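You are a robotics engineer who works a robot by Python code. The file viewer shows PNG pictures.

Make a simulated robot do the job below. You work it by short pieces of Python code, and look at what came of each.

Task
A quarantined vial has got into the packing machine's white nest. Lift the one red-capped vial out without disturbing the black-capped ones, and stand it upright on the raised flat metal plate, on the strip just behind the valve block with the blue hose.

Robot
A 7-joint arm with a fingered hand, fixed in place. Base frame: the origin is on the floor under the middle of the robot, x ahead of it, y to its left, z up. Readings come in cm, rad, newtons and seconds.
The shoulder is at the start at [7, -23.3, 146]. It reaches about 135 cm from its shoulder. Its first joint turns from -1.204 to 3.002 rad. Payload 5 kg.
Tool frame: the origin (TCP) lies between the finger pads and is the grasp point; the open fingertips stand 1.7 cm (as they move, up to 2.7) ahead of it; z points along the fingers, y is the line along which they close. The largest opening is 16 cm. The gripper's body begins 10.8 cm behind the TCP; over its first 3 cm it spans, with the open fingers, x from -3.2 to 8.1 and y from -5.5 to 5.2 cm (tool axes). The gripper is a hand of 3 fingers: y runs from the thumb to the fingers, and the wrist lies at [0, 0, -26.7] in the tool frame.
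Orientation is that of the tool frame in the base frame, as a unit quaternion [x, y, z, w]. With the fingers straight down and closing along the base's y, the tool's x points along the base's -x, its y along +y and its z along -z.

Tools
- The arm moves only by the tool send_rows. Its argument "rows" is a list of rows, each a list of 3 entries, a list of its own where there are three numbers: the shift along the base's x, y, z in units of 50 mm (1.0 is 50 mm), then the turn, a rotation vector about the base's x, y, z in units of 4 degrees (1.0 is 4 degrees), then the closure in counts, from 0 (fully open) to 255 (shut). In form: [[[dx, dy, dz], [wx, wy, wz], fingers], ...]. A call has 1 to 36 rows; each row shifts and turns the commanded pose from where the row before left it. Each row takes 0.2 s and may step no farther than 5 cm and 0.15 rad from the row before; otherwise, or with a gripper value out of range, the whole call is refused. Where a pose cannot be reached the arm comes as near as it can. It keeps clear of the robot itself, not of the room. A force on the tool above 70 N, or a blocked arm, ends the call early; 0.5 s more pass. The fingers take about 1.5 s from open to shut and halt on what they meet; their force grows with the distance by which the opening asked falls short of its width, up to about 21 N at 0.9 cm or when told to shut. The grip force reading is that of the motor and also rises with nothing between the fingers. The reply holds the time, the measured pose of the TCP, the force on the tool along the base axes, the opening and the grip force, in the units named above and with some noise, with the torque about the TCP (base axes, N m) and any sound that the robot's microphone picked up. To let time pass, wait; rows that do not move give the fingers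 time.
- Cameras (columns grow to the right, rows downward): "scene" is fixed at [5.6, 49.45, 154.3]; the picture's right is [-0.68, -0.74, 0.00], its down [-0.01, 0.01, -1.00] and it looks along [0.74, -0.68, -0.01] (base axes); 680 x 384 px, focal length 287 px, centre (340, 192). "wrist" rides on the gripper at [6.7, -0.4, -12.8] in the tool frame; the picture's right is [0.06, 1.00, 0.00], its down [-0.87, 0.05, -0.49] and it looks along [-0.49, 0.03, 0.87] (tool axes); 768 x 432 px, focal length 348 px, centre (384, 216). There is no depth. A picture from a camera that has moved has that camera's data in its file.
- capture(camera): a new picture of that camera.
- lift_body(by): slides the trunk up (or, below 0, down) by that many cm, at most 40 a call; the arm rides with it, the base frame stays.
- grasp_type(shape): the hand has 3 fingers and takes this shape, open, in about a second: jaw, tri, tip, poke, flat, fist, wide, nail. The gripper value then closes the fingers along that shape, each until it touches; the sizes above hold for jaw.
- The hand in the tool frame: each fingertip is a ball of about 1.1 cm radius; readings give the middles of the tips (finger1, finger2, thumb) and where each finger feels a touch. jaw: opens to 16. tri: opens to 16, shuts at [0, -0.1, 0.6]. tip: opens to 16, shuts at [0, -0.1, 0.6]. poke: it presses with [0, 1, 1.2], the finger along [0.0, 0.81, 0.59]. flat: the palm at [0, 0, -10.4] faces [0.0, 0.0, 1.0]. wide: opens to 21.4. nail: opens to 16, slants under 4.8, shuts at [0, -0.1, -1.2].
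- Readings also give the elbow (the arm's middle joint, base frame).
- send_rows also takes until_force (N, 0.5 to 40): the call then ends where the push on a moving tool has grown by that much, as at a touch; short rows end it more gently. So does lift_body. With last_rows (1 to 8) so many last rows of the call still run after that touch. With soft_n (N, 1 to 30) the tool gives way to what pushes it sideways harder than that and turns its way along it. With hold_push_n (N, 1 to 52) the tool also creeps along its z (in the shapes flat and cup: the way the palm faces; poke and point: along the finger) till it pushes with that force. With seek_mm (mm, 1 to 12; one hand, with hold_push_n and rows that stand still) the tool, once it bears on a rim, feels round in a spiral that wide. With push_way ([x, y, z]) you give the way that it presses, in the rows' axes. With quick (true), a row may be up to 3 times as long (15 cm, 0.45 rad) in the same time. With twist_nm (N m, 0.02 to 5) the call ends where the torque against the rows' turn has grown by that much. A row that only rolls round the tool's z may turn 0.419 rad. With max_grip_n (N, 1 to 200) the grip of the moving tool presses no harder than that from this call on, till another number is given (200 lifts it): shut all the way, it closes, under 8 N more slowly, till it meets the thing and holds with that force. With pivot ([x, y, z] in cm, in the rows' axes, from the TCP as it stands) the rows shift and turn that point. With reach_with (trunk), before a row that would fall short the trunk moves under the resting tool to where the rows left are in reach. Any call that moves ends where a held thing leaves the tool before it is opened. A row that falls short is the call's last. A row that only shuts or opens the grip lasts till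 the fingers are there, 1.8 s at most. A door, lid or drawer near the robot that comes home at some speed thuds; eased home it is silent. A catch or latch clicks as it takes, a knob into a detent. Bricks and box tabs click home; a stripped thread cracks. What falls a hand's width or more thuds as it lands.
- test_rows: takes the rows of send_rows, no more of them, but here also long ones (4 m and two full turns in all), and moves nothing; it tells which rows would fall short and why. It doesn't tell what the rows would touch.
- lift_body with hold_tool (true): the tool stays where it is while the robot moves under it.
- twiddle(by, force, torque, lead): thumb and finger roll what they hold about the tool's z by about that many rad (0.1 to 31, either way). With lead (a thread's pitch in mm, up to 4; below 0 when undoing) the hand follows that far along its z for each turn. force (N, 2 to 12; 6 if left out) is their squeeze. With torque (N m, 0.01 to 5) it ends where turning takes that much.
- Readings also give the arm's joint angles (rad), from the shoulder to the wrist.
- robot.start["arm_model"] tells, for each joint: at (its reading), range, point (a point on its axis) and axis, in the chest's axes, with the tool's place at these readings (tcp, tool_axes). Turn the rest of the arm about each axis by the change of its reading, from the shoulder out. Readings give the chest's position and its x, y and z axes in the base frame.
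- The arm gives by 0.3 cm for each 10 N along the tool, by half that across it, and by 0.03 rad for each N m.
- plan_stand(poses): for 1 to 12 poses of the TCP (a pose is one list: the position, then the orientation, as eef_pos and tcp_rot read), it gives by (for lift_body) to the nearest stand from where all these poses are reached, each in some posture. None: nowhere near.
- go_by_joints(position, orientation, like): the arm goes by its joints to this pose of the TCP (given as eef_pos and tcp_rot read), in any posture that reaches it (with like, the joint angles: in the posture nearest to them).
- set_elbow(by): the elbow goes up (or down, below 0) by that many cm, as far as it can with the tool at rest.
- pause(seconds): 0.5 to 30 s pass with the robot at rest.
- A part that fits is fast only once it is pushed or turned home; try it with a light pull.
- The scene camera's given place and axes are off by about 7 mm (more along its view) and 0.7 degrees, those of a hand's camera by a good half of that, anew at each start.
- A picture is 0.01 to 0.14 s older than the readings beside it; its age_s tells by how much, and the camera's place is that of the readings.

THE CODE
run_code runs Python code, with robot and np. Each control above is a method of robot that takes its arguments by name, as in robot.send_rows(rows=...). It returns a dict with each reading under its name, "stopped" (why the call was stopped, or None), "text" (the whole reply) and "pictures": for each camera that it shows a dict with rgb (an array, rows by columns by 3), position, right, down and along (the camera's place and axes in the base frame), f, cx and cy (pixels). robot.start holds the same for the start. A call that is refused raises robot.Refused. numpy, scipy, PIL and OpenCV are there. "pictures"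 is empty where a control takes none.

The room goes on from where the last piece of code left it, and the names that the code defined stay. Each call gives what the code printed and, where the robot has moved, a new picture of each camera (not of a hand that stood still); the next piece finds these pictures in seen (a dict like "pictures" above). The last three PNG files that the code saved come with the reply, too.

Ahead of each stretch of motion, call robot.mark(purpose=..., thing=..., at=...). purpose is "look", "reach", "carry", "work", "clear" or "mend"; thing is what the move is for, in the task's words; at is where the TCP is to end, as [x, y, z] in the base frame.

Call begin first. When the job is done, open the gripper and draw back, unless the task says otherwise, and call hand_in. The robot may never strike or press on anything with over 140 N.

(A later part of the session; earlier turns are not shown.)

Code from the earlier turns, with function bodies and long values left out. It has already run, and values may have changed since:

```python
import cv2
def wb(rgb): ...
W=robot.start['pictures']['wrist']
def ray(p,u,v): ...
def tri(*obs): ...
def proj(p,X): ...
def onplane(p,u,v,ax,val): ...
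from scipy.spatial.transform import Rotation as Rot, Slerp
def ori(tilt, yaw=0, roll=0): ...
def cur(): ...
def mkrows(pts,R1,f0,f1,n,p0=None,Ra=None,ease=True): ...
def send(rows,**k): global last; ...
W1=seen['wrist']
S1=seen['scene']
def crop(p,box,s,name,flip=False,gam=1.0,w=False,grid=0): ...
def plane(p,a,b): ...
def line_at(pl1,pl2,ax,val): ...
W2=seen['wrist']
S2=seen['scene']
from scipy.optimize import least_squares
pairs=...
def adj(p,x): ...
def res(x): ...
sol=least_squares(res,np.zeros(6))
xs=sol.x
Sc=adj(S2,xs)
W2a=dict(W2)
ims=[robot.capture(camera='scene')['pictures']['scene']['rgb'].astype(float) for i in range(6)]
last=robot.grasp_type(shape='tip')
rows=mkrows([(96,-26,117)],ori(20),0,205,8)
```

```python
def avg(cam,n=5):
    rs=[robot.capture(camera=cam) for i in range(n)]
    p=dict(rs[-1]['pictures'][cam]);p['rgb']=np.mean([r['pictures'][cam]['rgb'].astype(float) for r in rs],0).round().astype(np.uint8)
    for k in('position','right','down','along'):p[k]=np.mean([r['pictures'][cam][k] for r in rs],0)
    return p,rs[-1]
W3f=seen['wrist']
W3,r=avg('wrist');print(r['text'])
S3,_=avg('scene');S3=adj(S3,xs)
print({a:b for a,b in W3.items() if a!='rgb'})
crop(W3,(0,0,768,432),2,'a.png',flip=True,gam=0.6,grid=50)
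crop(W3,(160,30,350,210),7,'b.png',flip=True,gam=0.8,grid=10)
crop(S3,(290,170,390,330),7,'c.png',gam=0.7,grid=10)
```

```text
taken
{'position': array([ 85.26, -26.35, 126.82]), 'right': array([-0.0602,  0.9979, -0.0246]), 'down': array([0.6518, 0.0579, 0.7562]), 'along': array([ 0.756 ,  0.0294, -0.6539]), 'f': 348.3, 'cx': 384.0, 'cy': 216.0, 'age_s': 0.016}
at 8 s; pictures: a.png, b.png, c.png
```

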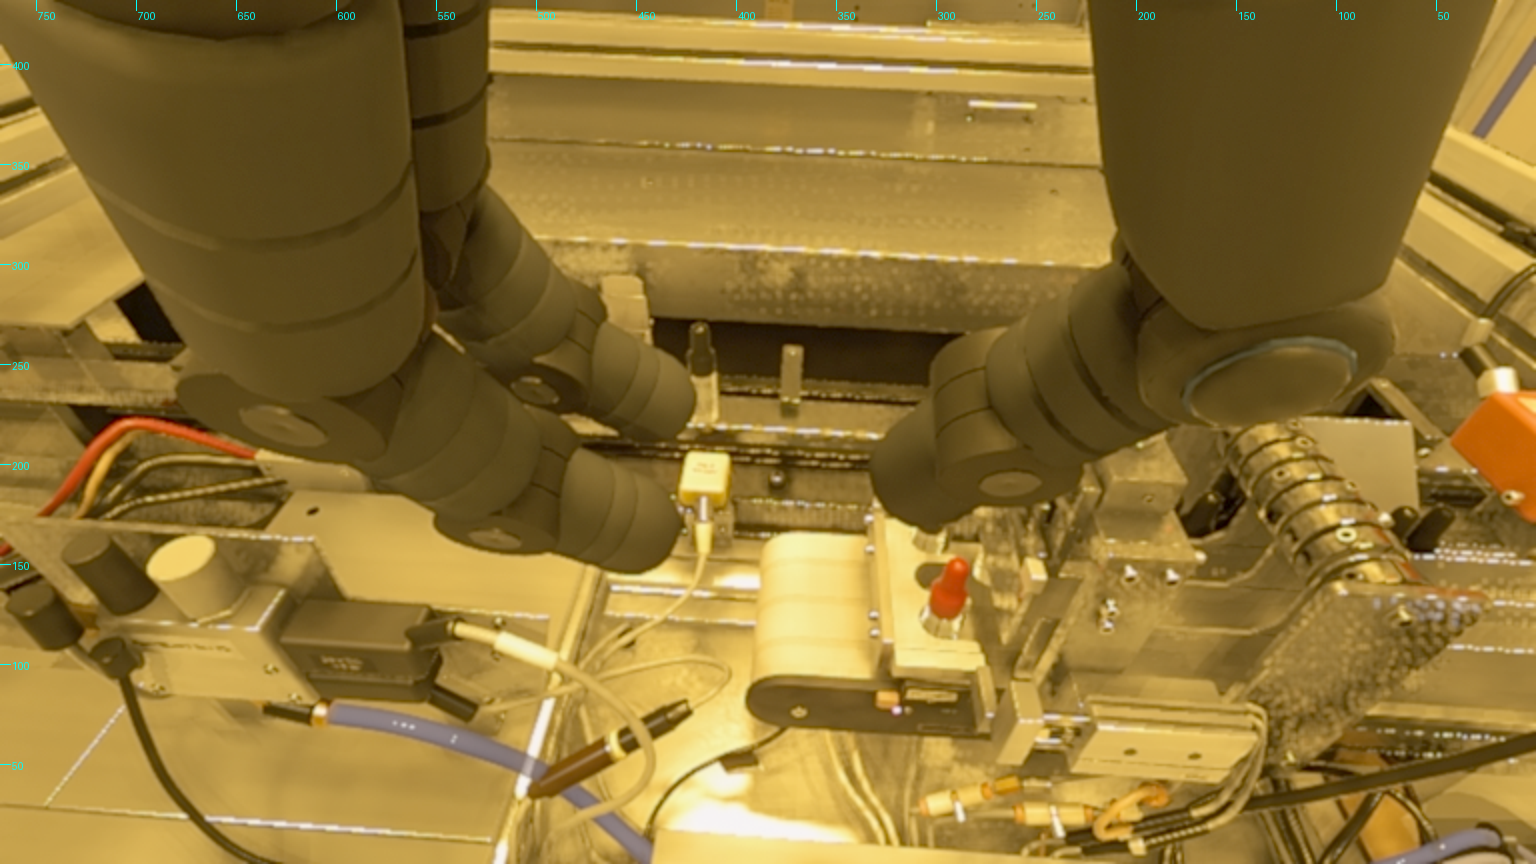

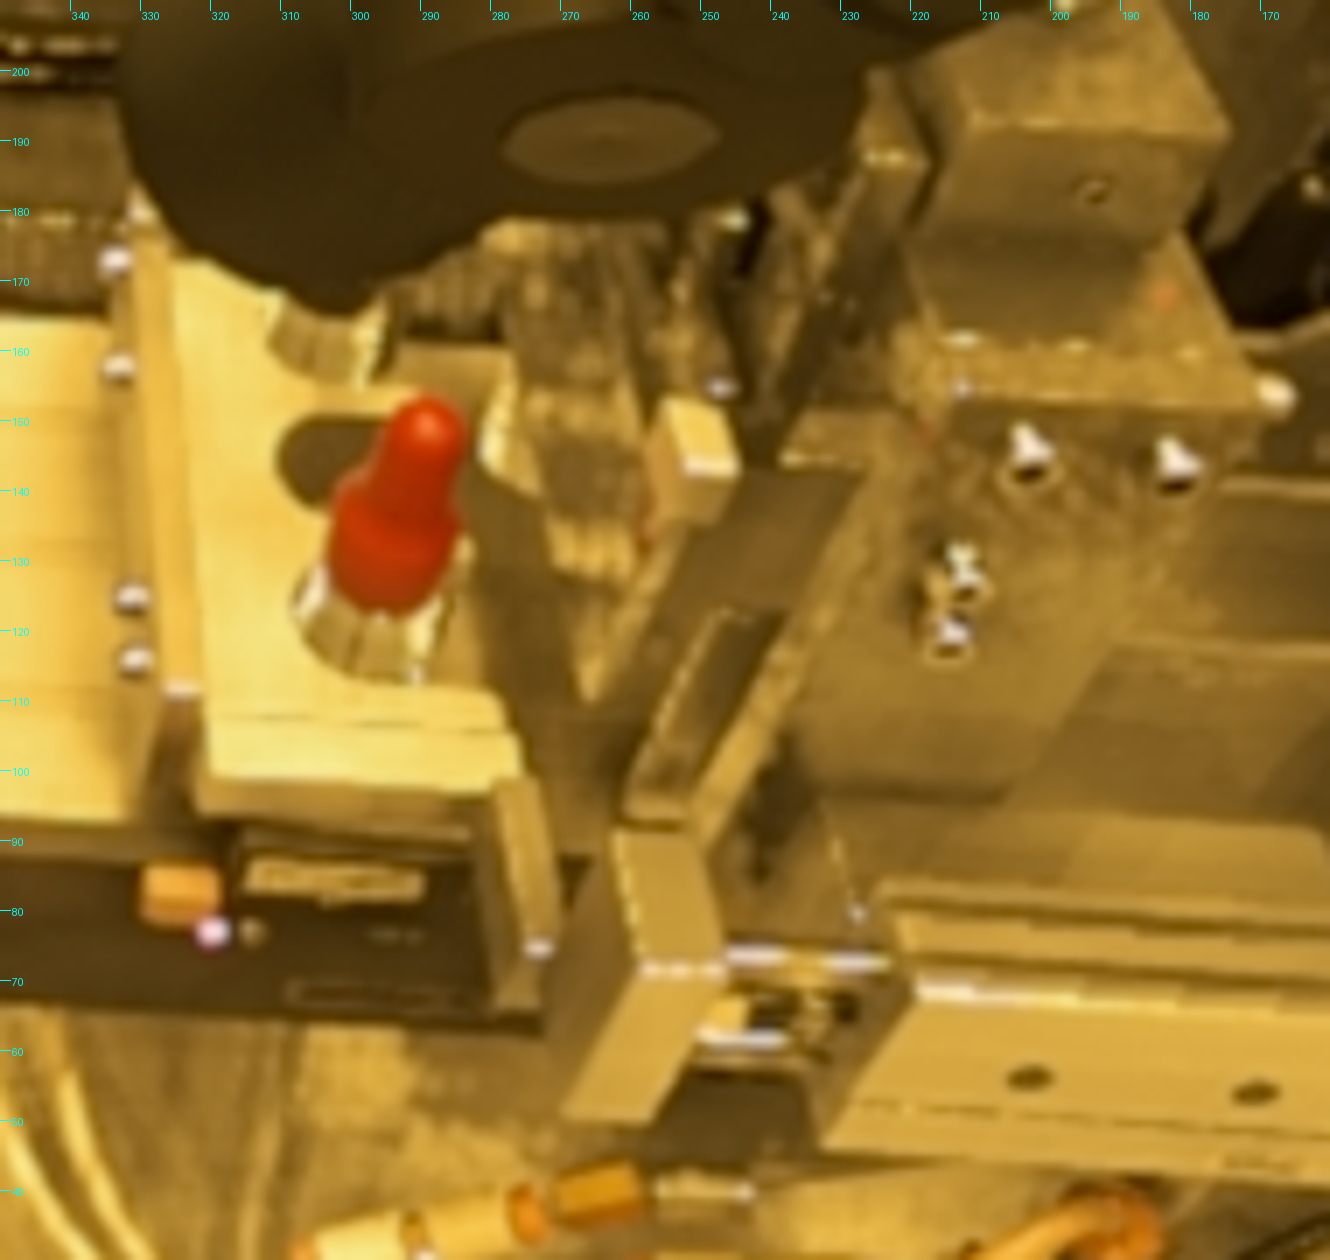

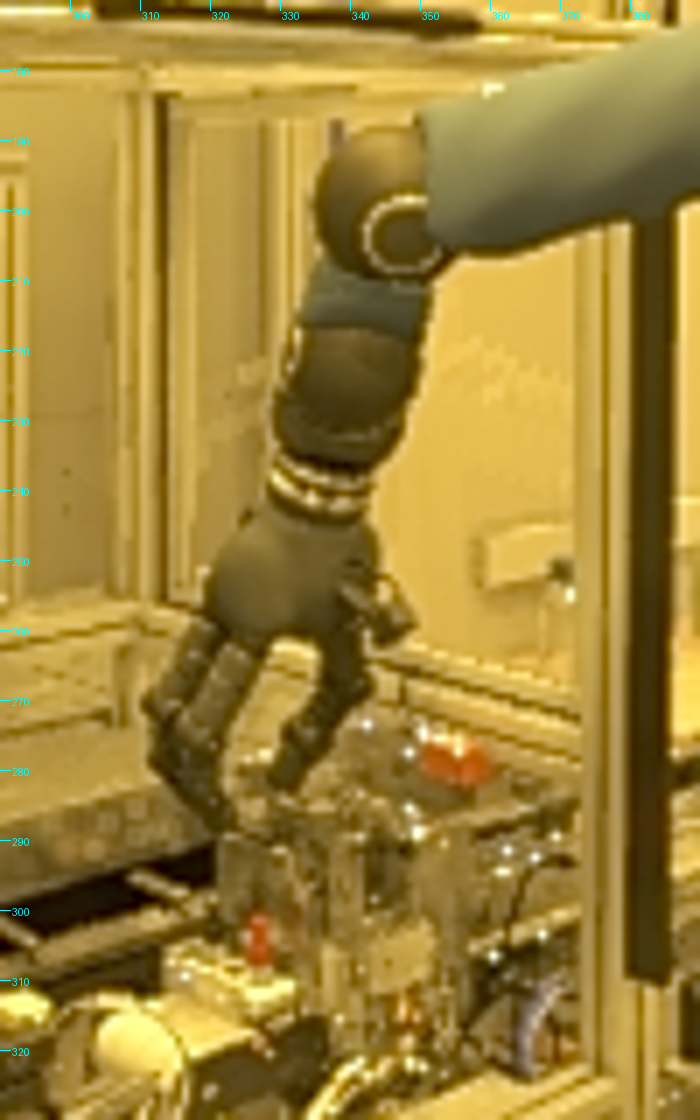

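```python
last=robot.pause(seconds=0.5);print(last['text'])
def T(n,*o): print(n,*tri(*o))
T('led',(W3,319.7,77),(W2,320.5,125),(W1,197,155))
T('nest screw',(W3,331.3,124.5),(W2,330,162),(W1,203.5,186))
T('nest screw',(W3,333,157.5),(W2,331.5,186),(W1,212.5,205))
T('red top',(W3,289.3,149.5),(W2,298.3,185.3))
T('red top',(W3,289.3,149.5),(W2,298.3,185.3),(W,19,358),(Sc,327,301.5))
T('post top',(W3,248.5,143.5),(W2,268.5,183.7))
T('hl2',(W3,247.3,154.7),(W2,267.7,191.7))
T('hl1',(W3,245.3,178.7),(W2,266.7,209.5))
T('hl3',(W3,223.5,187.5),(W2,251,218.5))
T('hl4',(W3,167.7,153.5),(W2,212,195))
T('screw',(W3,203,146),(W2,237.7,189.5))
T('screw',(W3,181.7,144),(W2,222.5,188))
T('bracket top',(W3,253,71.5),(W2,272,132.5))
T('bracket low',(W3,273,74.7),(W2,286.3,129.7))
T('wall low',(W3,266,110),(W2,279,156))
T('nest FL',(W3,320,99.5),(W2,321.5,145))
T('nest BL',(W3,325,172.5),(W2,325.7,197))
T('hole L',(W3,310.5,144),(W2,313.7,177))
T('blackL',(W3,311.7,162),(W2,314.3,190))
T('redL',(W3,307.7,122),(W2,311.7,162))
T('bracket TR',(W3,611,163),(W2,535,199),(W1,341,221.5))
T('strip hole',(W3,611.5,177),(W,310,353.5))
T('strip far L',(W3,621,186),(W,321,360))
```

```text
time: 8.9
eef_pos: [96.03, -25.85, 116.89]
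tcp_rot: [0.0, 0.985, -0.002, 0.172]
ft_force: [0.3, 0.1, 0.4]
mean force: [0.07, 0.35, -0.06]
wrist_torque: [0.01, 0.01, -0.01]
gripper_width: 3.18
finger_force: 0.0
shape: tip
fingertips: [[1.5, 2.47, 0.63], [-1.48, 2.49, 0.62], [-0.05, -2.79, 0.56]]
joint angles: [2.004, 0.579, -2.192, 1.566, -1.0, 0.068, 0.983]
elbow: [52.11, -51.57, 164.49]
trunk travel left (down, up): [-85.0, 9.0]
chest position: [0.81, -0.52, 145.93]
chest axes: [[1.0, 0.0, -0.0052], [0.0, 1.0, 0.0039], [0.0052, -0.0039, 1.0]]
led [100.96 -31.73  97.49] [0.12, 0.08, 0.05]
nest screw [103.41 -30.43 100.9 ] [0.1, 0.09, 0.01]
nest screw [107.24 -30.48 100.82] [0.12, 0.08, 0.05]
red top [102.29 -32.93 105.97] [0.08, 0.08]
red top [103.3  -33.26 104.85] [0.13, 0.1, 0.16, 0.2]
post top [100.62 -35.15 107.63] [0.07, 0.07]
hl2 [101.23 -35.24 108.09] [0.08, 0.08]
hl1 [102.12 -35.18 109.53] [0.09, 0.09]
hl3 [101.42 -35.97 111.21] [0.03, 0.03]
hl4 [ 99.58 -39.05 110.38] [0.05, 0.05]
screw [ 99.11 -36.89 110.03] [0.06, 0.06]
screw [ 99.09 -38.17 109.97] [0.07, 0.07]
bracket top [ 96.87 -34.75 104.88] [0.06, 0.06]
bracket low [ 98.3  -34.22 102.43] [0.11, 0.11]
wall low [100.39 -34.88 103.89] [0.01, 0.01]
nest FL [100.69 -31.12 101.43] [0.11, 0.11]
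nest BL [108.48 -31.21 101.55] [0.13, 0.13]
hole L [104.61 -32.16 102.22] [0.09, 0.09]
blackL [106.66 -32.27 102.23] [0.07, 0.07]
redL [102.12 -32.09 102.56] [0.08, 0.08]
bracket TR [ 99.33 -10.99 109.04] [0.13, 0.11, 0.06]
strip hole [112.82   2.5   94.61] [0.07, 0.07]
strip far L [114.11   4.4   94.77] [0.12, 0.12]
at 9 s; pictures: scene, wrist
```

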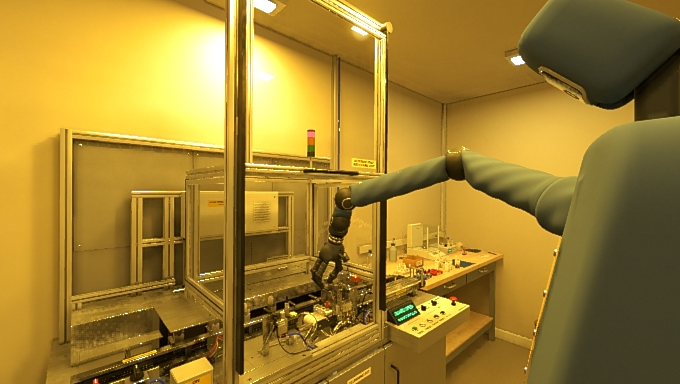

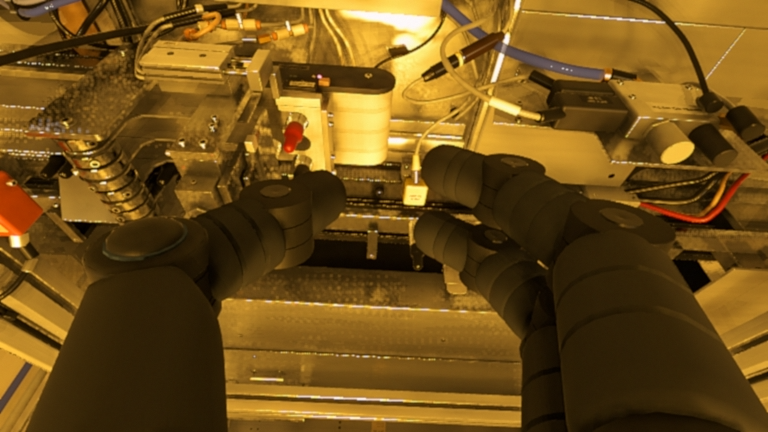

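```python
W3,_=avg('wrist',8)
p,R=cur()
def totool(c,p,R):
    q=dict(c);q['position']=R.inv().apply(c['position']-p)
    for k in('right','down','along'):q[k]=R.inv().apply(c[k])
    return q
Wt=totool(W3,p,R);print({a:b for a,b in Wt.items() if a!='rgb'})
for t in last['fingertips']:print(t,proj(Wt,t))
crop(W3,(400,120,720,400),4.5,'a.png',gam=0.45,grid=20)
crop(W3,(40,140,370,400),4.5,'b.png',gam=0.45,grid=20)
crop(W2a,(530,130,768,400),4.5,'c.png',gam=0.45,grid=20)
```

```text
{'position': array([  6.60534867,  -0.38679827, -13.0281486 ]), 'right': array([ 6.32866781e-02,  9.98048682e-01, -7.23965482e-04]), 'down': array([-0.86994042,  0.05497046, -0.49009836]), 'along': array([-0.48903153,  0.03169847,  0.87159678]), 'f': 348.3, 'cx': 384.0, 'cy': 216.0, 'age_s': 0.027}
[1.5, 2.47, 0.63] [444.52467894 165.63683567]
[-1.48, 2.49, 0.62] [435.33780078 226.98976228]
[-0.05, -2.79, 0.56] [318.3936903  192.77029171]
at 9 s; pictures: a.png, b.png, c.png
```

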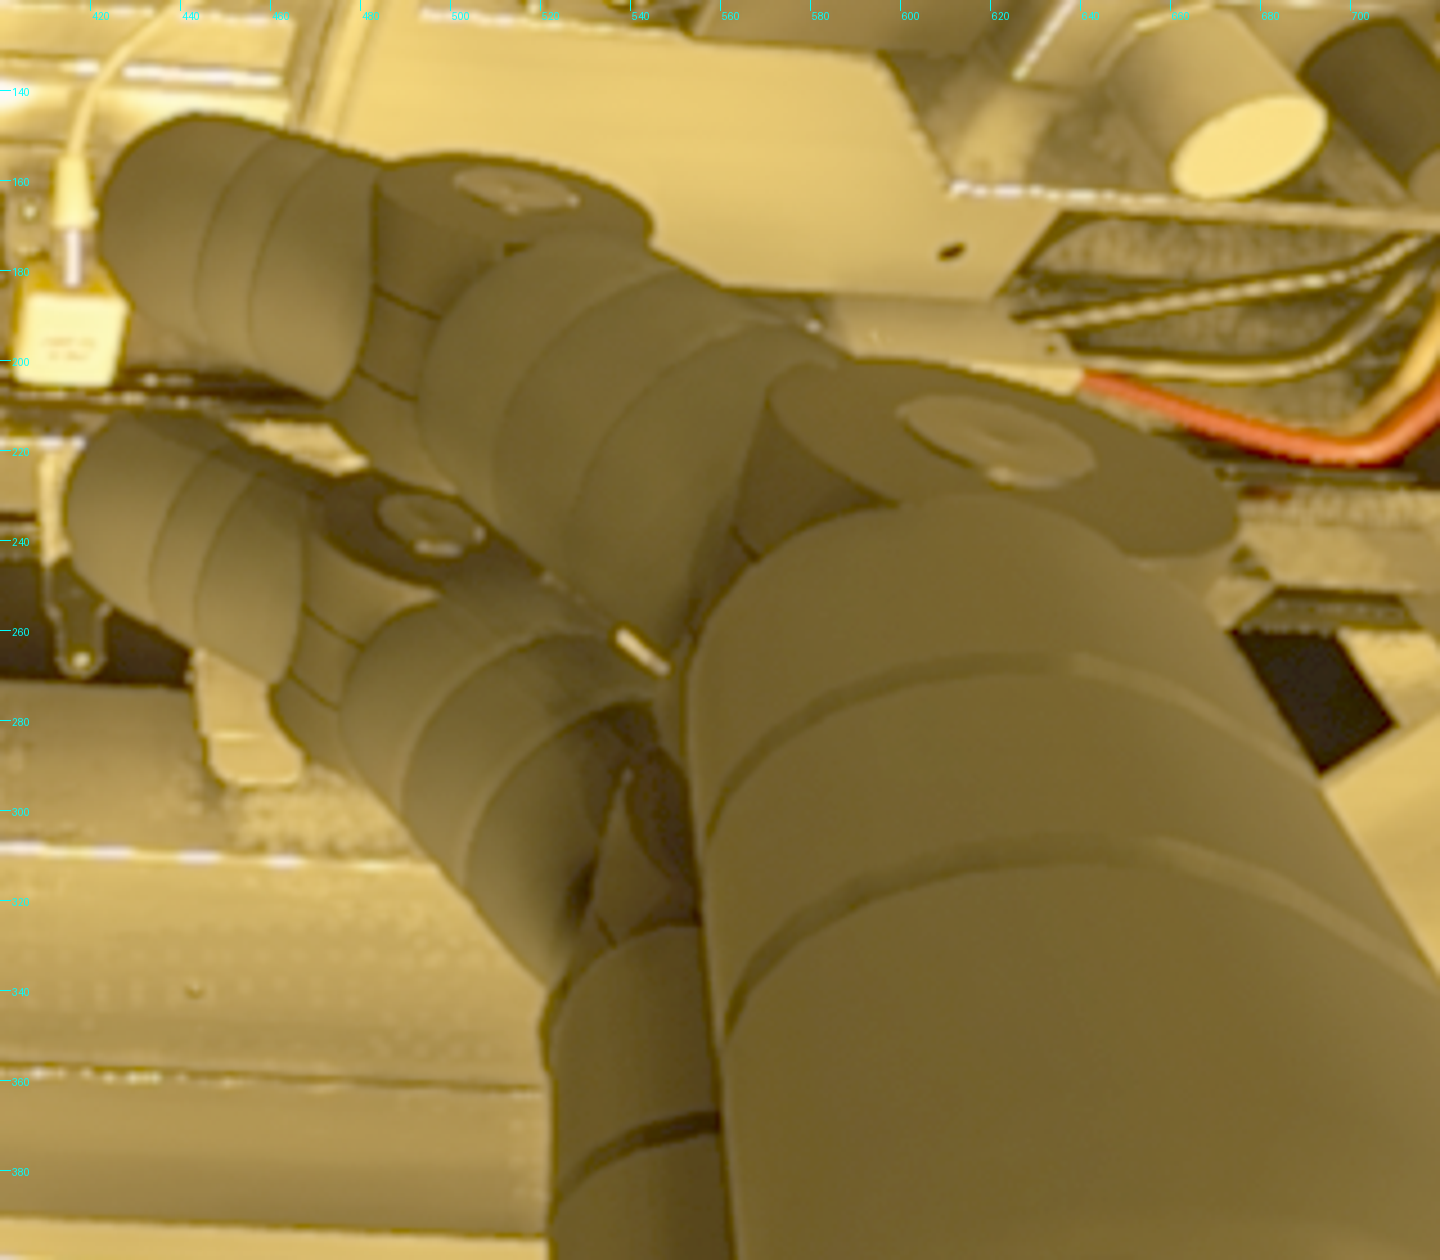

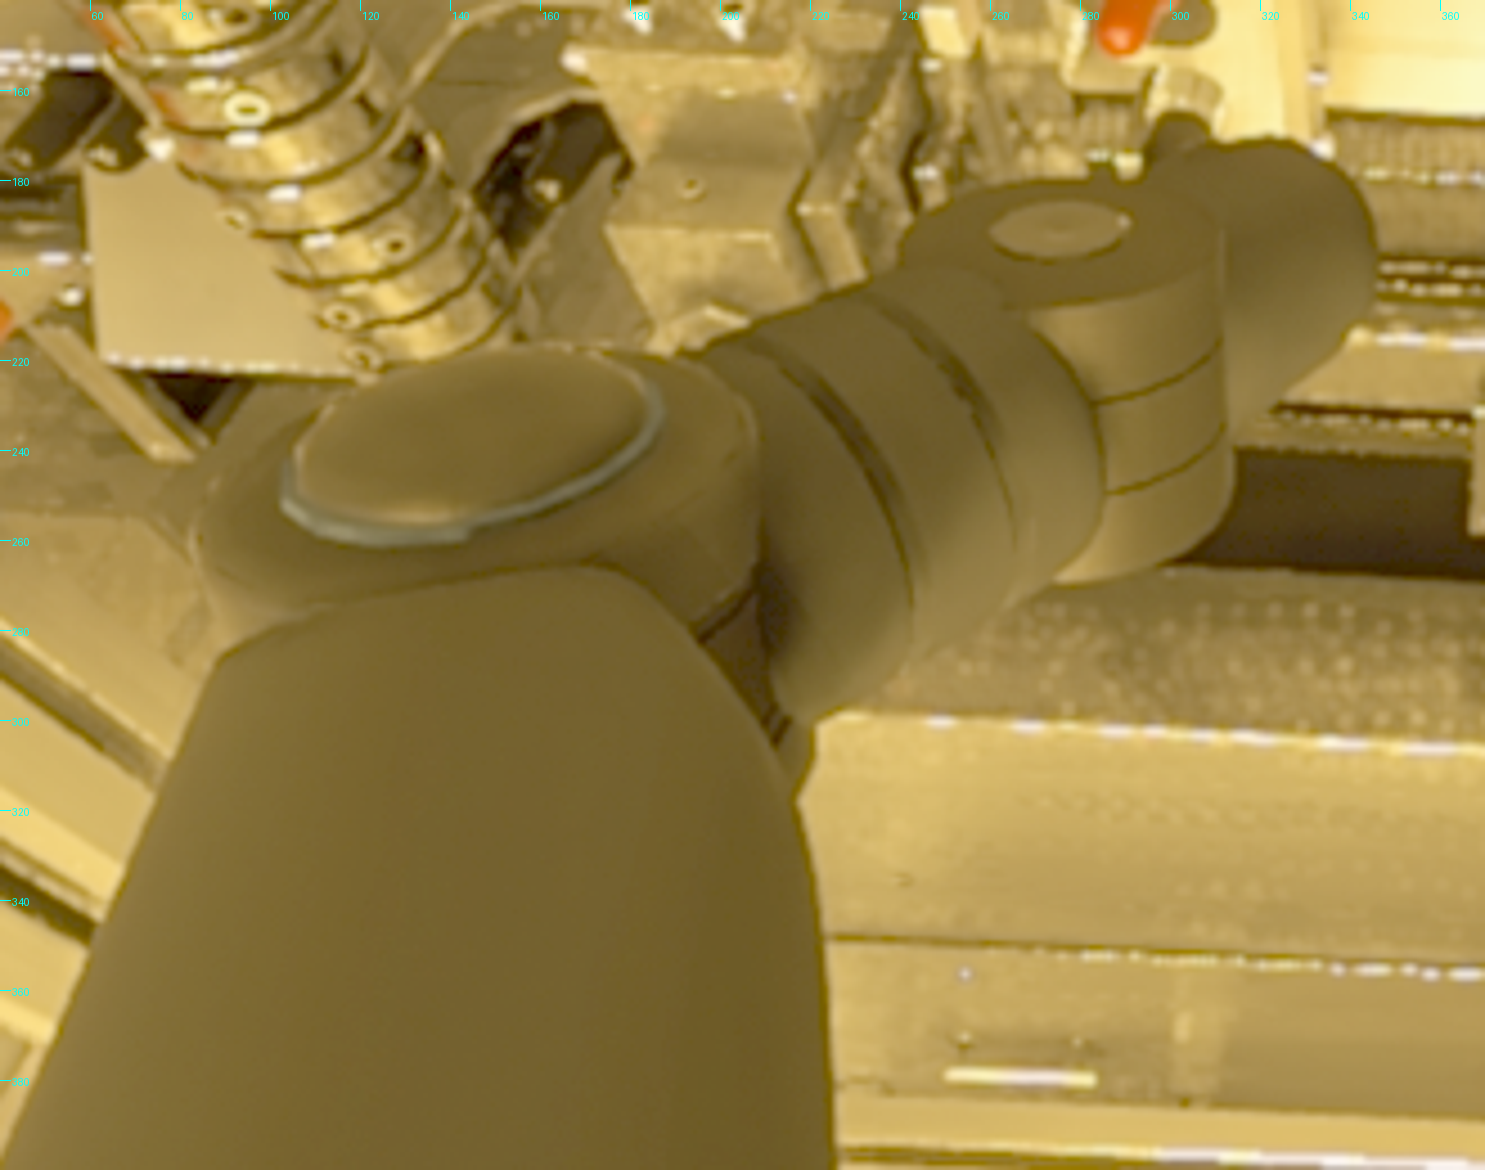

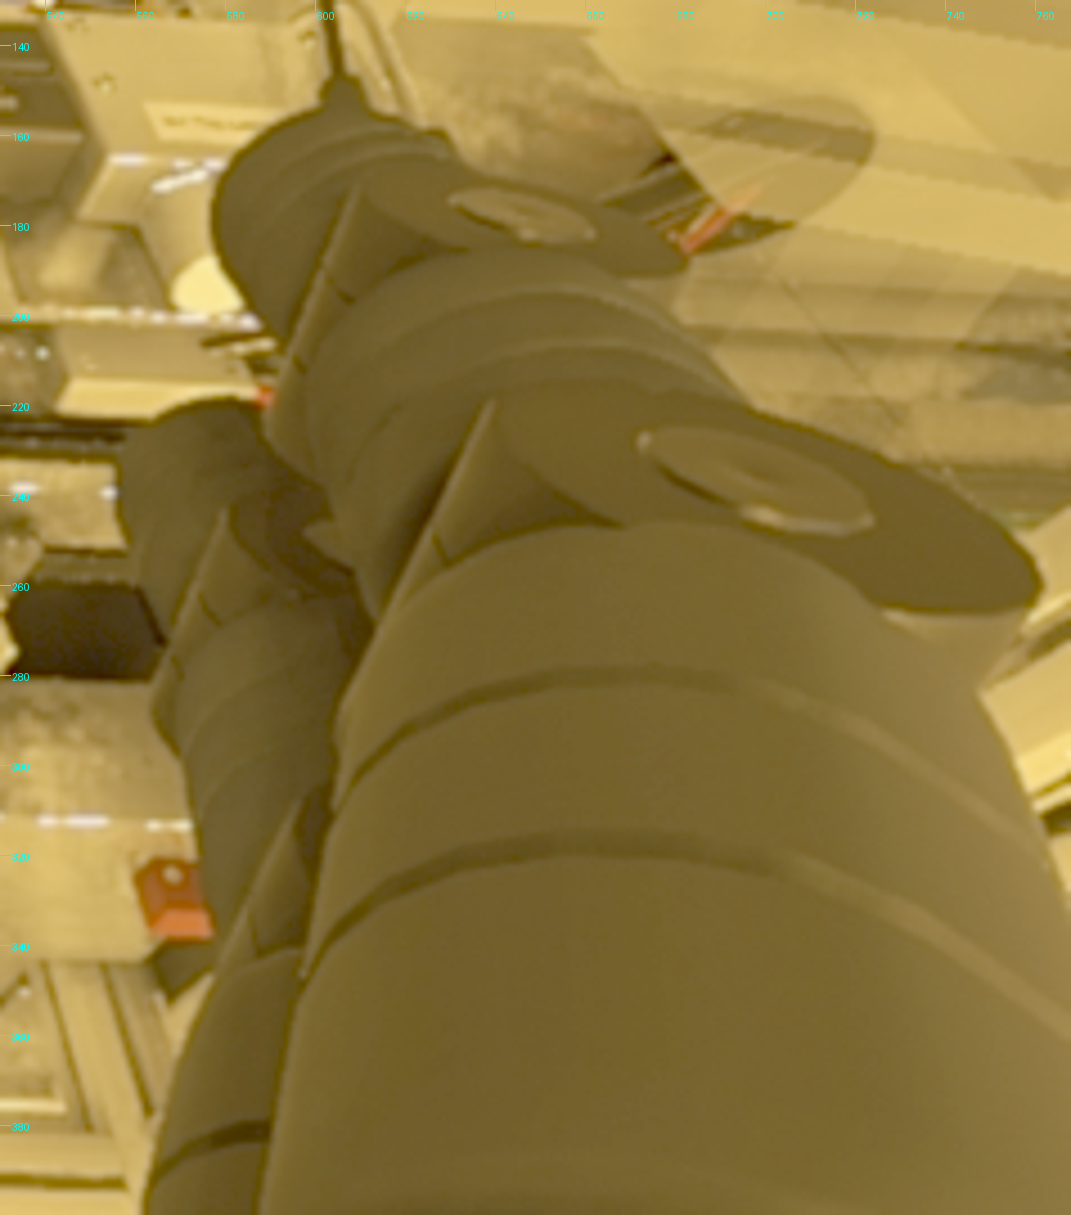

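```python
Wt2=dict(Wt);Wt2['position']=Wt['position']+np.array([2.98,0,0])
print('DIP',tri((Wt,514.5,161.5),(Wt2,496,236)))
for w in (1.1,1.25,1.4):
    print(w,'f DIP',onplane(Wt,514.5,161.5,0,1.5+w),onplane(Wt,496,236,0,-1.48+w),'edges',onplane(Wt,484,159,0,1.5+w),onplane(Wt,545,170,0,1.5+w),'PIP',onplane(Wt,621,218,0,1.5+w),onplane(Wt,571,208,0,1.5+w),onplane(Wt,675,235,0,1.5+w))
    print('  th DIP',onplane(Wt,275.5,191,0,w),onplane(Wt,240,196,0,w),onplane(Wt,311,191,0,w),'PIP',onplane(Wt,145,240,0,w+.3),onplane(Wt,84,255,0,w),onplane(Wt,208,235,0,w))
    print('  open: fDIP',onplane(Wt,646,177.5,0,1.5+w),'PIP',onplane(Wt,698,236,0,1.5+w),'thumb',onplane(Wt,131,186,0,w),onplane(Wt,98,248,0,w+.3))
crop(W3,(265,100,335,190),14,'a.png',flip=True,gam=0.9,grid=5)
crop(W2a,(385,220,420,285),16,'b.png',flip=True,gam=0.6,grid=5)
crop(W3,(400,205,435,285),14,'c.png',flip=True,gam=0.6,grid=5)
```

```text
DIP (array([ 2.73,  4.3 , -1.88]), [0.02, 0.02])
1.1 f DIP [ 2.6   4.44 -1.49] [-0.38  4.41 -1.67] edges [ 2.6   3.38 -1.43] [ 2.6   5.25 -2.16] PIP [ 2.6   5.93 -5.32] [ 2.6   4.83 -4.9 ] [ 2.6   6.81 -6.04]
  th DIP [ 1.1  -3.88 -1.84] [ 1.1  -4.93 -2.38] [ 1.1  -2.66 -1.68] PIP [ 1.4  -6.09 -5.66] [ 1.1  -7.45 -6.01] [ 1.1  -4.93 -4.84]
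  open: fDIP [ 2.6   8.62 -2.29] PIP [ 2.6   7.38 -6.02] thumb [ 1.1  -8.74 -2.09] [ 1.4  -6.95 -6.09]
1.25 f DIP [ 2.75  4.26 -1.93] [-0.23  4.3  -1.91] edges [ 2.75  3.24 -1.86] [ 2.75  5.04 -2.57] PIP [ 2.75  5.69 -5.61] [ 2.75  4.63 -5.21] [ 2.75  6.54 -6.3 ]
  th DIP [ 1.25 -3.78 -2.14] [ 1.25 -4.81 -2.67] [ 1.25 -2.6  -1.99] PIP [ 1.55 -5.93 -5.87] [ 1.25 -7.25 -6.2 ] [ 1.25 -4.81 -5.07]
  open: fDIP [ 2.75  8.28 -2.7 ] PIP [ 2.75  7.09 -6.29] thumb [ 1.25 -8.51 -2.39] [ 1.55 -6.76 -6.29]
1.4 f DIP [ 2.9   4.08 -2.36] [-0.08  4.2  -2.16] edges [ 2.9   3.1  -2.29] [ 2.9   4.83 -2.97] PIP [ 2.9   5.46 -5.89] [ 2.9   4.44 -5.51] [ 2.9   6.27 -6.56]
  th DIP [ 1.4  -3.69 -2.45] [ 1.4  -4.68 -2.96] [ 1.4  -2.53 -2.3 ] PIP [ 1.7  -5.76 -6.09] [ 1.4  -7.06 -6.39] [ 1.4  -4.69 -5.29]
  open: fDIP [ 2.9   7.95 -3.1 ] PIP [ 2.9   6.8  -6.55] thumb [ 1.4  -8.28 -2.68] [ 1.7  -6.57 -6.49]
at 9 s; pictures: a.png, b.png, c.png
```

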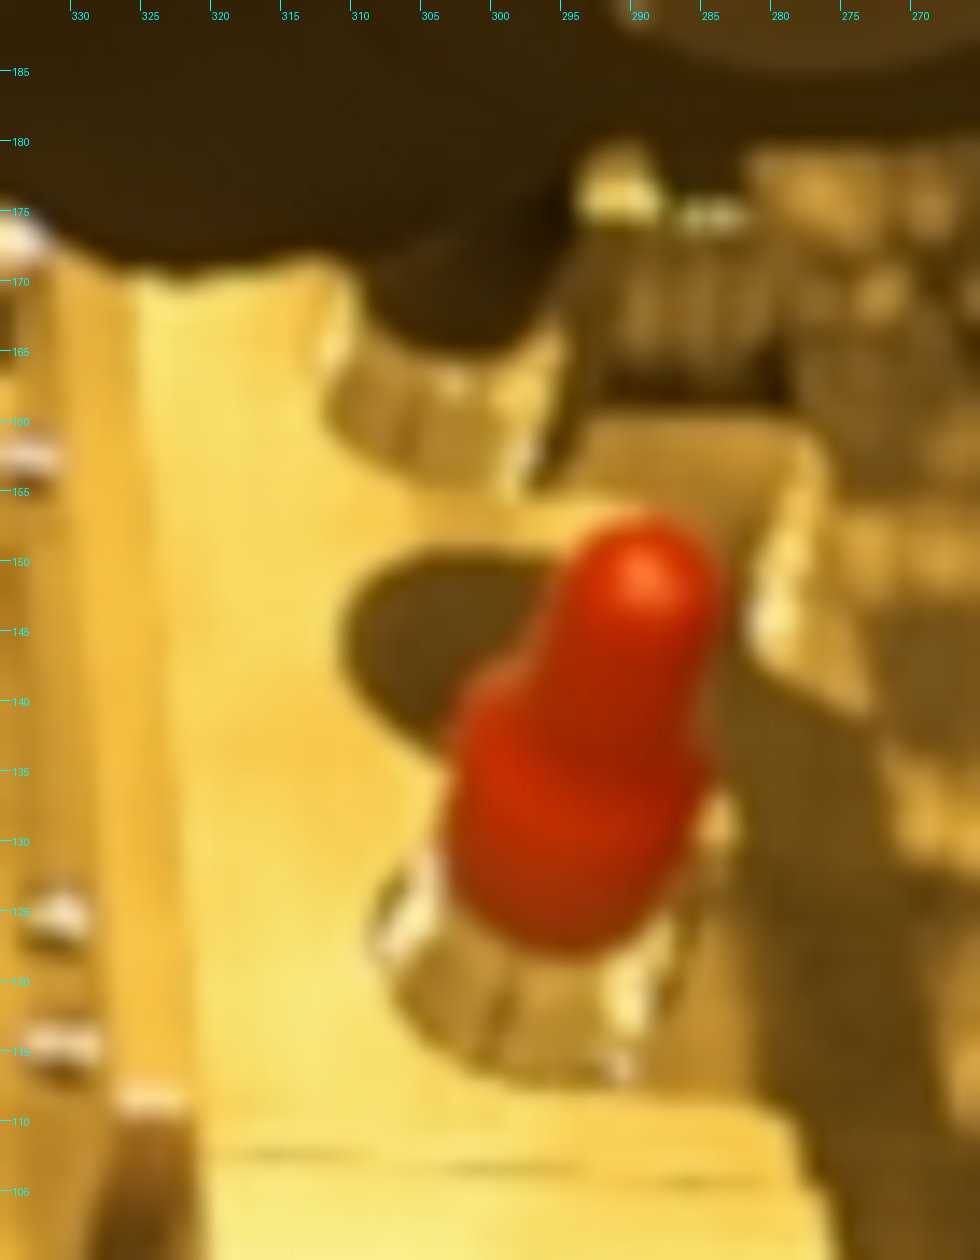

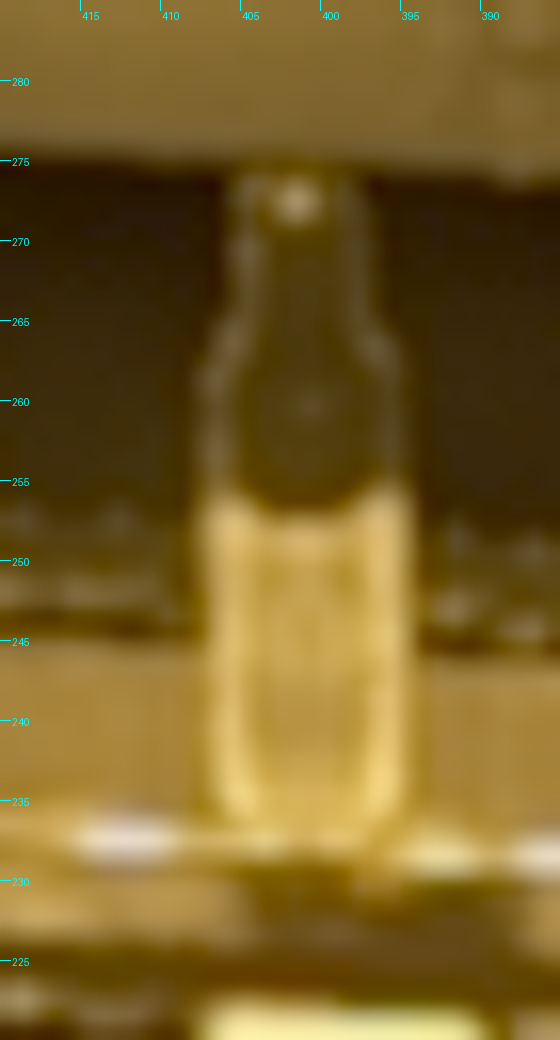

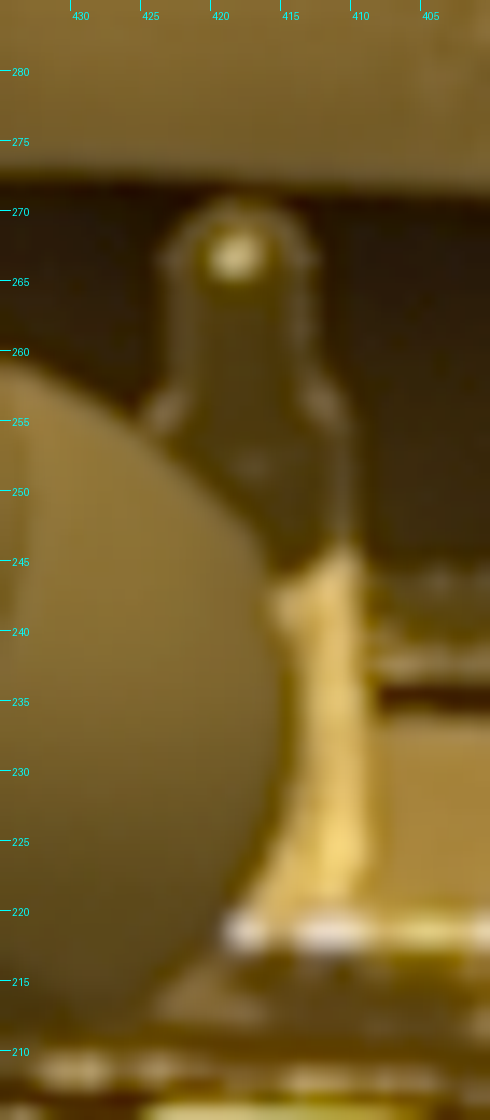

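```python
for X in [(102.12,-35.18,109.53),(101.23,-35.24,108.09),(100.62,-35.15,107.63),(101.42,-35.97,111.21),(99.58,-39.05,110.38),(96.87,-34.75,104.88),(98.3,-34.22,102.43),(100.39,-34.88,103.89),(99.11,-36.89,110.03),(100.69,-31.12,101.43)]:
    print(X,proj(Sc,X).round(1),proj(W1,X).round(1))
for z in (101.0,101.3,101.6):
    print(z,[onplane(W3,u,v,2,z) for u,v in [(297.5,122.3),(300.7,143),(303,162)]],[onplane(W2,u,v,2,z) for u,v in [(303.5,162.5),(305.5,176.5),(307,190.5)]])
# fit the red cap on silhouettes
def redmask(p,box):
    a=p['rgb'][box[1]:box[3],box[0]:box[2]].astype(float)
    return np.clip(((a[...,0]-a[...,1])/(a[...,0]+1)-0.33)/0.35,0,1)
def capmask(p,box,x,ss=4):
    x0,y0,zt,rn,rc,hn,hc=x
    us=box[0]+(np.arange((box[2]-box[0])*ss)+.5)/ss;vs=box[1]+(np.arange((box[3]-box[1])*ss)+.5)/ss
    U,V=np.meshgrid(us,vs)
    D=p['along']+p['right']*((U-p['cx'])/p['f'])[...,None]+p['down']*((V-p['cy'])/p['f'])[...,None]
    o=p['position'];best=np.full(U.shape,9.)
    zs=np.r_[np.linspace(zt-rn,zt-0.01,8),np.linspace(zt-hn,zt-rn,12),np.linspace(zt-hn-hc,zt-hn,12)]
    rs=np.r_[np.sqrt(rn**2-(zs[:8]-(zt-rn))**2),np.full(12,rn),np.full(12,rc)]
    for z,r_ in zip(zs,rs):
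        t=(z-o[2])/D[...,2];best=np.minimum(best,np.hypot(o[0]+t*D[...,0]-x0,o[1]+t*D[...,1]-y0)-r_)
    m=1/(1+np.exp(np.clip(best/0.02,-50,50)))
    return cv2.GaussianBlur(cv2.resize(m,(box[2]-box[0],box[3]-box[1]),interpolation=cv2.INTER_AREA),(0,0),0.7)
views=[(W2a,(290,158,314,194)),(W3,(279,117,308,158))]
def f(x): return np.concatenate([(capmask(p,b,x)-redmask(p,b)).ravel() for p,b in views])
s=least_squares(f,[103.1,-33.2,105.2,.47,.7,1.7,1.25],diff_step=None,x_scale=.1);print(s.x.round(2),s.cost)
views.append((Sc,(323,297,331,311)))
s=least_squares(f,s.x,x_scale=.1);print(s.x.round(2),s.cost)
```

```text
(102.12, -35.18, 109.53) [332.5 290.4] [130.8 228.3]
(101.23, -35.24, 108.09) [333.9 294.2] [132.6 213.7]
(100.62, -35.15, 107.63) [334.6 295.6] [132.8 207.3]
(101.42, -35.97, 111.21) [334.9 286.7] [112.8 235.8]
(99.58, -39.05, 110.38) [342.8 288. ] [ 78.5 217.8]
(96.87, -34.75, 104.88) [339.7 304.7] [132.1 167. ]
(98.3, -34.22, 102.43) [336.5 309.6] [152.5 162.6]
(100.39, -34.88, 103.89) [334.5 304.4] [149.2 183.3]
(99.11, -36.89, 110.03) [339.9 290.2] [ 98.4 213.6]
(100.69, -31.12, 101.43) [327.4 312.2] [189.3 173.2]
101.0 [array([103.49, -33.33, 101.  ]), array([105.72, -33.32, 101.  ]), array([108.  , -33.38, 101.  ])] [array([103.61, -33.29, 101.  ]), array([105.74, -33.31, 101.  ]), array([108.06, -33.38, 101.  ])]
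101.3 [array([103.28, -33.25, 101.3 ]), array([105.49, -33.24, 101.3 ]), array([107.74, -33.29, 101.3 ])] [array([103.34, -33.21, 101.3 ]), array([105.45, -33.23, 101.3 ]), array([107.75, -33.3 , 101.3 ])]
101.6 [array([103.07, -33.17, 101.6 ]), array([105.25, -33.16, 101.6 ]), array([107.48, -33.21, 101.6 ])] [array([103.08, -33.13, 101.6 ]), array([105.16, -33.15, 101.6 ]), array([107.44, -33.22, 101.6 ])]
[103.07 -33.15 105.46   0.48   0.69   1.77   1.13] 13.052672319818893
[103.2  -33.2  105.31   0.49   0.7    1.79   1.12] 15.29914929539648
at 9 s; pictures: none, as the robot has not moved
```

```python
def handpts(w):
    k=(w-3.18)/12.8
    out=[]
    for x in (1.5,-1.5):
        J=np.array([[x,2.48+6.5*k,.62],[x,4.3+4*k,-1.9-.8*k],[x,5.6+1.4*k,-5.7-.6*k],[x,3.6,-11]]);out.append((J,[1.1,1.25,1.45,1.5]))
    J=np.array([[0,-2.79-6.45*k,.56],[0,-3.75-4.7*k,-2.2-.2*k],[0,-5.9-.85*k,-5.9-.4*k],[0,-3.8,-11]]);out.append((J,[1.15,1.35,1.6,1.7]))
    P=[];Rr=[]
    for J,r_ in out:
        for i in range(3):
            for t in np.linspace(0,1,6):P.append(J[i]*(1-t)+J[i+1]*t);Rr.append(r_[i]*(1-t)+r_[i+1]*t)
    for x in(-.7,.7):
        for y in(-3,0,3):
            for z in(-13,-16):P.append([x,y,z]);Rr.append(2.8)
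    for y in(-1.9,1.1):
        for x in (4.5,6.6):
            for z in (-12.3,-14.5):P.append([x,y,z]);Rr.append(1.6)
    return np.array(P),np.array(Rr)
def dbox(P,b):
    lo=np.array(b[0::2]);hi=np.array(b[1::2]);q=np.maximum(lo-P,P-hi)
    return np.linalg.norm(np.maximum(q,0),axis=1)+np.minimum(q.max(1),0)
def dcyl(P,c,r_,z0,z1):
    a=np.hypot(P[:,0]-c[0],P[:,1]-c[1])-r_;b=np.maximum(z0-P[:,2],P[:,2]-z1)
    return np.hypot(np.maximum(a,0),np.maximum(b,0))+np.minimum(np.maximum(a,b),0)
BOX=dict(wall=(100.4,111,-36,-34.95,101,109.6),high=(99,111,-42,-35.7,101,111.5),top=(103,110,-42,-35.7,101,115),brk=(96.7,99,-36,-34.4,100,105),low=(98.3,104.5,-35,-34,100,102.5),nest=(100.6,109.6,-35,-30.2,98,101.4))
def clear(p,R,w,boxes=BOX,black=(107.65,-33.27)):
    P,Rr=handpts(w);P=R.apply(P)+p
    d={k:float((dbox(P,b)-Rr).min()) for k,b in boxes.items()}
    if black:d['black']=float(min((dcyl(P,black,.8,99,103.5)-Rr).min(),(dcyl(P,black,.48,99,105.2)-Rr).min()))
    return d
def pinch(c,psi,phi,rad):
    # contact line thumb->finger2 horizontal at azimuth psi, hand leaning by phi to the left of it
    dy=np.sqrt((2*(rad+1.1))**2-1.5**2)
    e=np.array([-1.5,dy,0]);e/=np.linalg.norm(e);zt=np.array([0,0,1.]);n=np.cross(e,zt)
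    E=np.array([np.cos(np.radians(psi)),np.sin(np.radians(psi)),0]);L=np.array([-E[1],E[0],0])
    Z=-(np.array([0,0,1])*np.cos(np.radians(phi))+L*np.sin(np.radians(phi)));N=np.cross(E,Z)
    R=Rot.from_matrix(np.c_[N,E,Z]@np.c_[n,e,zt].T)
    return np.array(c)-R.apply([-.75,-.12,.59]),R,dy-2.2
for zc,rad in((104.5,.48),(103.0,.7)):
    print(zc)
    for psi in(-20,-10,-5,0,10):
        s=''
        for phi in(0,8,15,22,30):
            p_,R_,w=pinch((103.2,-33.2,zc),psi,phi,rad)
            d=clear(p_,R_,w+1.3);d2=clear(p_,R_,w);d={k:min(d[k],d2[k]) for k in d};k=min(d,key=d.get)
            s+=f'  phi{phi}: {d[k]:.2f} {k:5s}'
        print(psi,s)
```

```text
104.5
-20   phi0: -0.16 black  phi8: -0.31 black  phi15: -0.43 black  phi22: -0.54 black  phi30: -0.68 black
-10   phi0: -0.13 black  phi8: -0.19 black  phi15: -0.22 black  phi22: -0.23 black  phi30: -0.22 black
-5   phi0: -0.16 high   phi8: -0.03 black  phi15: -0.02 black  phi22: 0.00 black  phi30: 0.05 black
0   phi0: -0.58 high   phi8: -0.00 wall   phi15: 0.22 black  phi22: 0.27 black  phi30: 0.33 black
10   phi0: -1.35 high   phi8: -0.73 high   phi15: -0.20 wall   phi22: -0.03 wall   phi30: -0.01 wall 
103.0
-20   phi0: -1.01 black  phi8: -1.19 black  phi15: -1.37 black  phi22: -1.28 black  phi30: -1.15 black
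-10   phi0: -1.02 black  phi8: -0.98 black  phi15: -0.77 black  phi22: -0.64 nest   phi30: -1.00 nest 
-5   phi0: -0.84 black  phi8: -0.61 black  phi15: -0.44 black  phi22: -0.64 nest   phi30: -1.00 nest 
0   phi0: -0.52 black  phi8: -0.36 low    phi15: -0.33 low    phi22: -0.64 nest   phi30: -1.00 nest 
10   phi0: -1.22 high   phi8: -0.57 low    phi15: -0.54 low    phi22: -0.64 nest   phi30: -1.00 nest
at 9 s; pictures: none, as the robot has not moved
```

```python
def handpts(w):
    k=(w-3.18)/12.8
    out=[]
    for x in (1.5,-1.5):
        J=np.array([[x,2.48+6.5*k,.62],[x,4.3+4*k,-1.9-.8*k],[x,5.6+1.4*k,-5.7-.6*k],[x,3.6,-11]]);out.append((J,[1.08,1.2,1.4,1.5]))
    J=np.array([[0,-2.79-6.45*k,.56],[0,-3.75-4.7*k,-2.2-.2*k],[0,-5.9-.85*k,-5.9-.4*k],[0,-3.8,-11]]);out.append((J,[1.12,1.3,1.6,1.7]))
    P=[];Rr=[]
    for J,r_ in out:
        for i in range(3):
            for t in np.linspace(0,1,8):P.append(J[i]*(1-t)+J[i+1]*t);Rr.append(r_[i]*(1-t)+r_[i+1]*t)
    for x in(-.7,.7):
        for y in(-3,0,3):
            for z in(-13,-16):P.append([x,y,z]);Rr.append(2.8)
    for y in(-1.9,1.1):
        for x in (4.5,6.6):
            for z in (-12.3,-14.5):P.append([x,y,z]);Rr.append(1.6)
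    return np.array(P),np.array(Rr)
def dvial(P,c,top=105.3):
    return np.minimum(dcyl(P,c,.75,99,top-1.8),dcyl(P,c,1e-4,99,top-.49)-.49)
def clear(p,R,w,boxes=BOX,black=(107.65,-33.27)):
    P,Rr=handpts(w);P=R.apply(P)+p
    d={k:float((dbox(P,b)-Rr).min()) for k,b in boxes.items()}
    if black:d['black']=float((dvial(P,black)-Rr).min())
    return d
def pinch(c,psi,phi,rad,opt='A'):
    dy=np.sqrt((2*(rad+1.1))**2-1.5**2);sx=-1 if opt=='A' else 1
    e=np.array([sx*1.5,dy,0.05]);e/=np.linalg.norm(e);zt=np.array([0,0,1.]);zt=zt-e*(e@zt);zt/=np.linalg.norm(zt);n=np.cross(e,zt)
    E=np.array([np.cos(np.radians(psi)),np.sin(np.radians(psi)),0]);L=np.array([-E[1],E[0],0])
    if opt=='B':E=-E
    Z=-(np.array([0,0,1])*np.cos(np.radians(phi))+L*np.sin(np.radians(phi)));N=np.cross(E,Z)
    R=Rot.from_matrix(np.c_[N,E,Z]@np.c_[n,e,zt].T)
    return np.array(c)-R.apply([sx*.75,-.12,.59]),R,dy-2.2
for opt in 'AB':
  for zc,rad in((104.55,.49),(103.1,.7)):
    print(opt,zc)
    for psi in(-10,-5,0,5,10,15):
        s=''
        for phi in(8,15,22,30,38):
            p_,R_,w=pinch((103.2,-33.2,zc),psi,phi,rad,opt)
            d=clear(p_,R_,w+1.0);d2=clear(p_,R_,w);d={k:min(d[k],d2[k]) for k in d};k=min(d,key=d.get)
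            s+=f'  phi{phi}: {d[k]:.2f} {k:5s}'
        print(psi,s)
```

```text
A 104.55
-10   phi8: 0.11 black  phi15: 0.07 black  phi22: 0.04 black  phi30: 0.01 black  phi38: 0.00 black
-5   phi8: 0.24 black  phi15: 0.23 black  phi22: 0.23 black  phi30: 0.23 black  phi38: 0.24 black
0   phi8: 0.06 wall   phi15: 0.41 wall   phi22: 0.42 wall   phi30: 0.44 wall   phi38: 0.31 nest 
5   phi8: -0.24 high   phi15: 0.15 wall   phi22: 0.25 wall   phi30: 0.26 wall   phi38: 0.28 wall 
10   phi8: -0.66 high   phi15: -0.13 wall   phi22: 0.08 wall   phi30: 0.09 wall   phi38: 0.11 wall 
15   phi8: -1.09 high   phi15: -0.42 wall   phi22: -0.09 wall   phi30: -0.08 wall   phi38: -0.06 wall 
A 103.1
-10   phi8: -0.81 black  phi15: -0.69 black  phi22: -0.53 black  phi30: -0.84 nest   phi38: -1.18 nest 
-5   phi8: -0.52 black  phi15: -0.36 black  phi22: -0.48 nest   phi30: -0.84 nest   phi38: -1.18 nest 
0   phi8: -0.25 low    phi15: -0.23 low    phi22: -0.48 nest   phi30: -0.84 nest   phi38: -1.18 nest 
5   phi8: -0.37 low    phi15: -0.35 low    phi22: -0.48 nest   phi30: -0.84 nest   phi38: -1.18 nest 
10   phi8: -0.46 low    phi15: -0.43 low    phi22: -0.48 nest   phi30: -0.84 nest   phi38: -1.18 nest 
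15   phi8: -0.79 high   phi15: -0.47 low    phi22: -0.48 nest   phi30: -0.84 nest   phi38: -1.18 nest 
B 104.55
-10   phi8: -1.28 wall   phi15: -0.68 wall   phi22: -0.08 wall   phi30: 0.09 wall   phi38: 0.11 wall 
-5   phi8: -0.91 wall   phi15: -0.30 wall   phi22: 0.25 wall   phi30: 0.26 wall   phi38: 0.28 wall 
0   phi8: -0.56 wall   phi15: 0.09 wall   phi22: 0.42 wall   phi30: 0.44 wall   phi38: 0.31 nest 
5   phi8: -0.17 wall   phi15: 0.47 wall   phi22: 0.49 wall   phi30: 0.49 wall   phi38: 0.31 nest 
10   phi8: 0.23 wall   phi15: 0.36 wall   phi22: 0.36 wall   phi30: 0.36 wall   phi38: 0.31 nest 
15   phi8: 0.23 wall   phi15: 0.23 wall   phi22: 0.23 wall   phi30: 0.24 wall   phi38: 0.24 wall 
B 103.1
-10   phi8: -1.56 wall   phi15: -0.80 wall   phi22: -0.48 nest   phi30: -0.84 nest   phi38: -1.18 nest 
-5   phi8: -1.12 wall   phi15: -0.32 wall   phi22: -0.48 nest   phi30: -0.84 nest   phi38: -1.18 nest 
0   phi8: -0.64 wall   phi15: -0.27 black  phi22: -0.48 nest   phi30: -0.84 nest   phi38: -1.18 nest 
5   phi8: -0.28 black  phi15: -0.22 low    phi22: -0.48 nest   phi30: -0.84 nest   phi38: -1.18 nest 
10   phi8: -0.32 low    phi15: -0.32 low    phi22: -0.48 nest   phi30: -0.84 nest   phi38: -1.18 nest 
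15   phi8: -0.40 low    phi15: -0.40 low    phi22: -0.48 nest   phi30: -0.84 nest   phi38: -1.18 nest
at 9 s; pictures: none, as the robot has not moved
```

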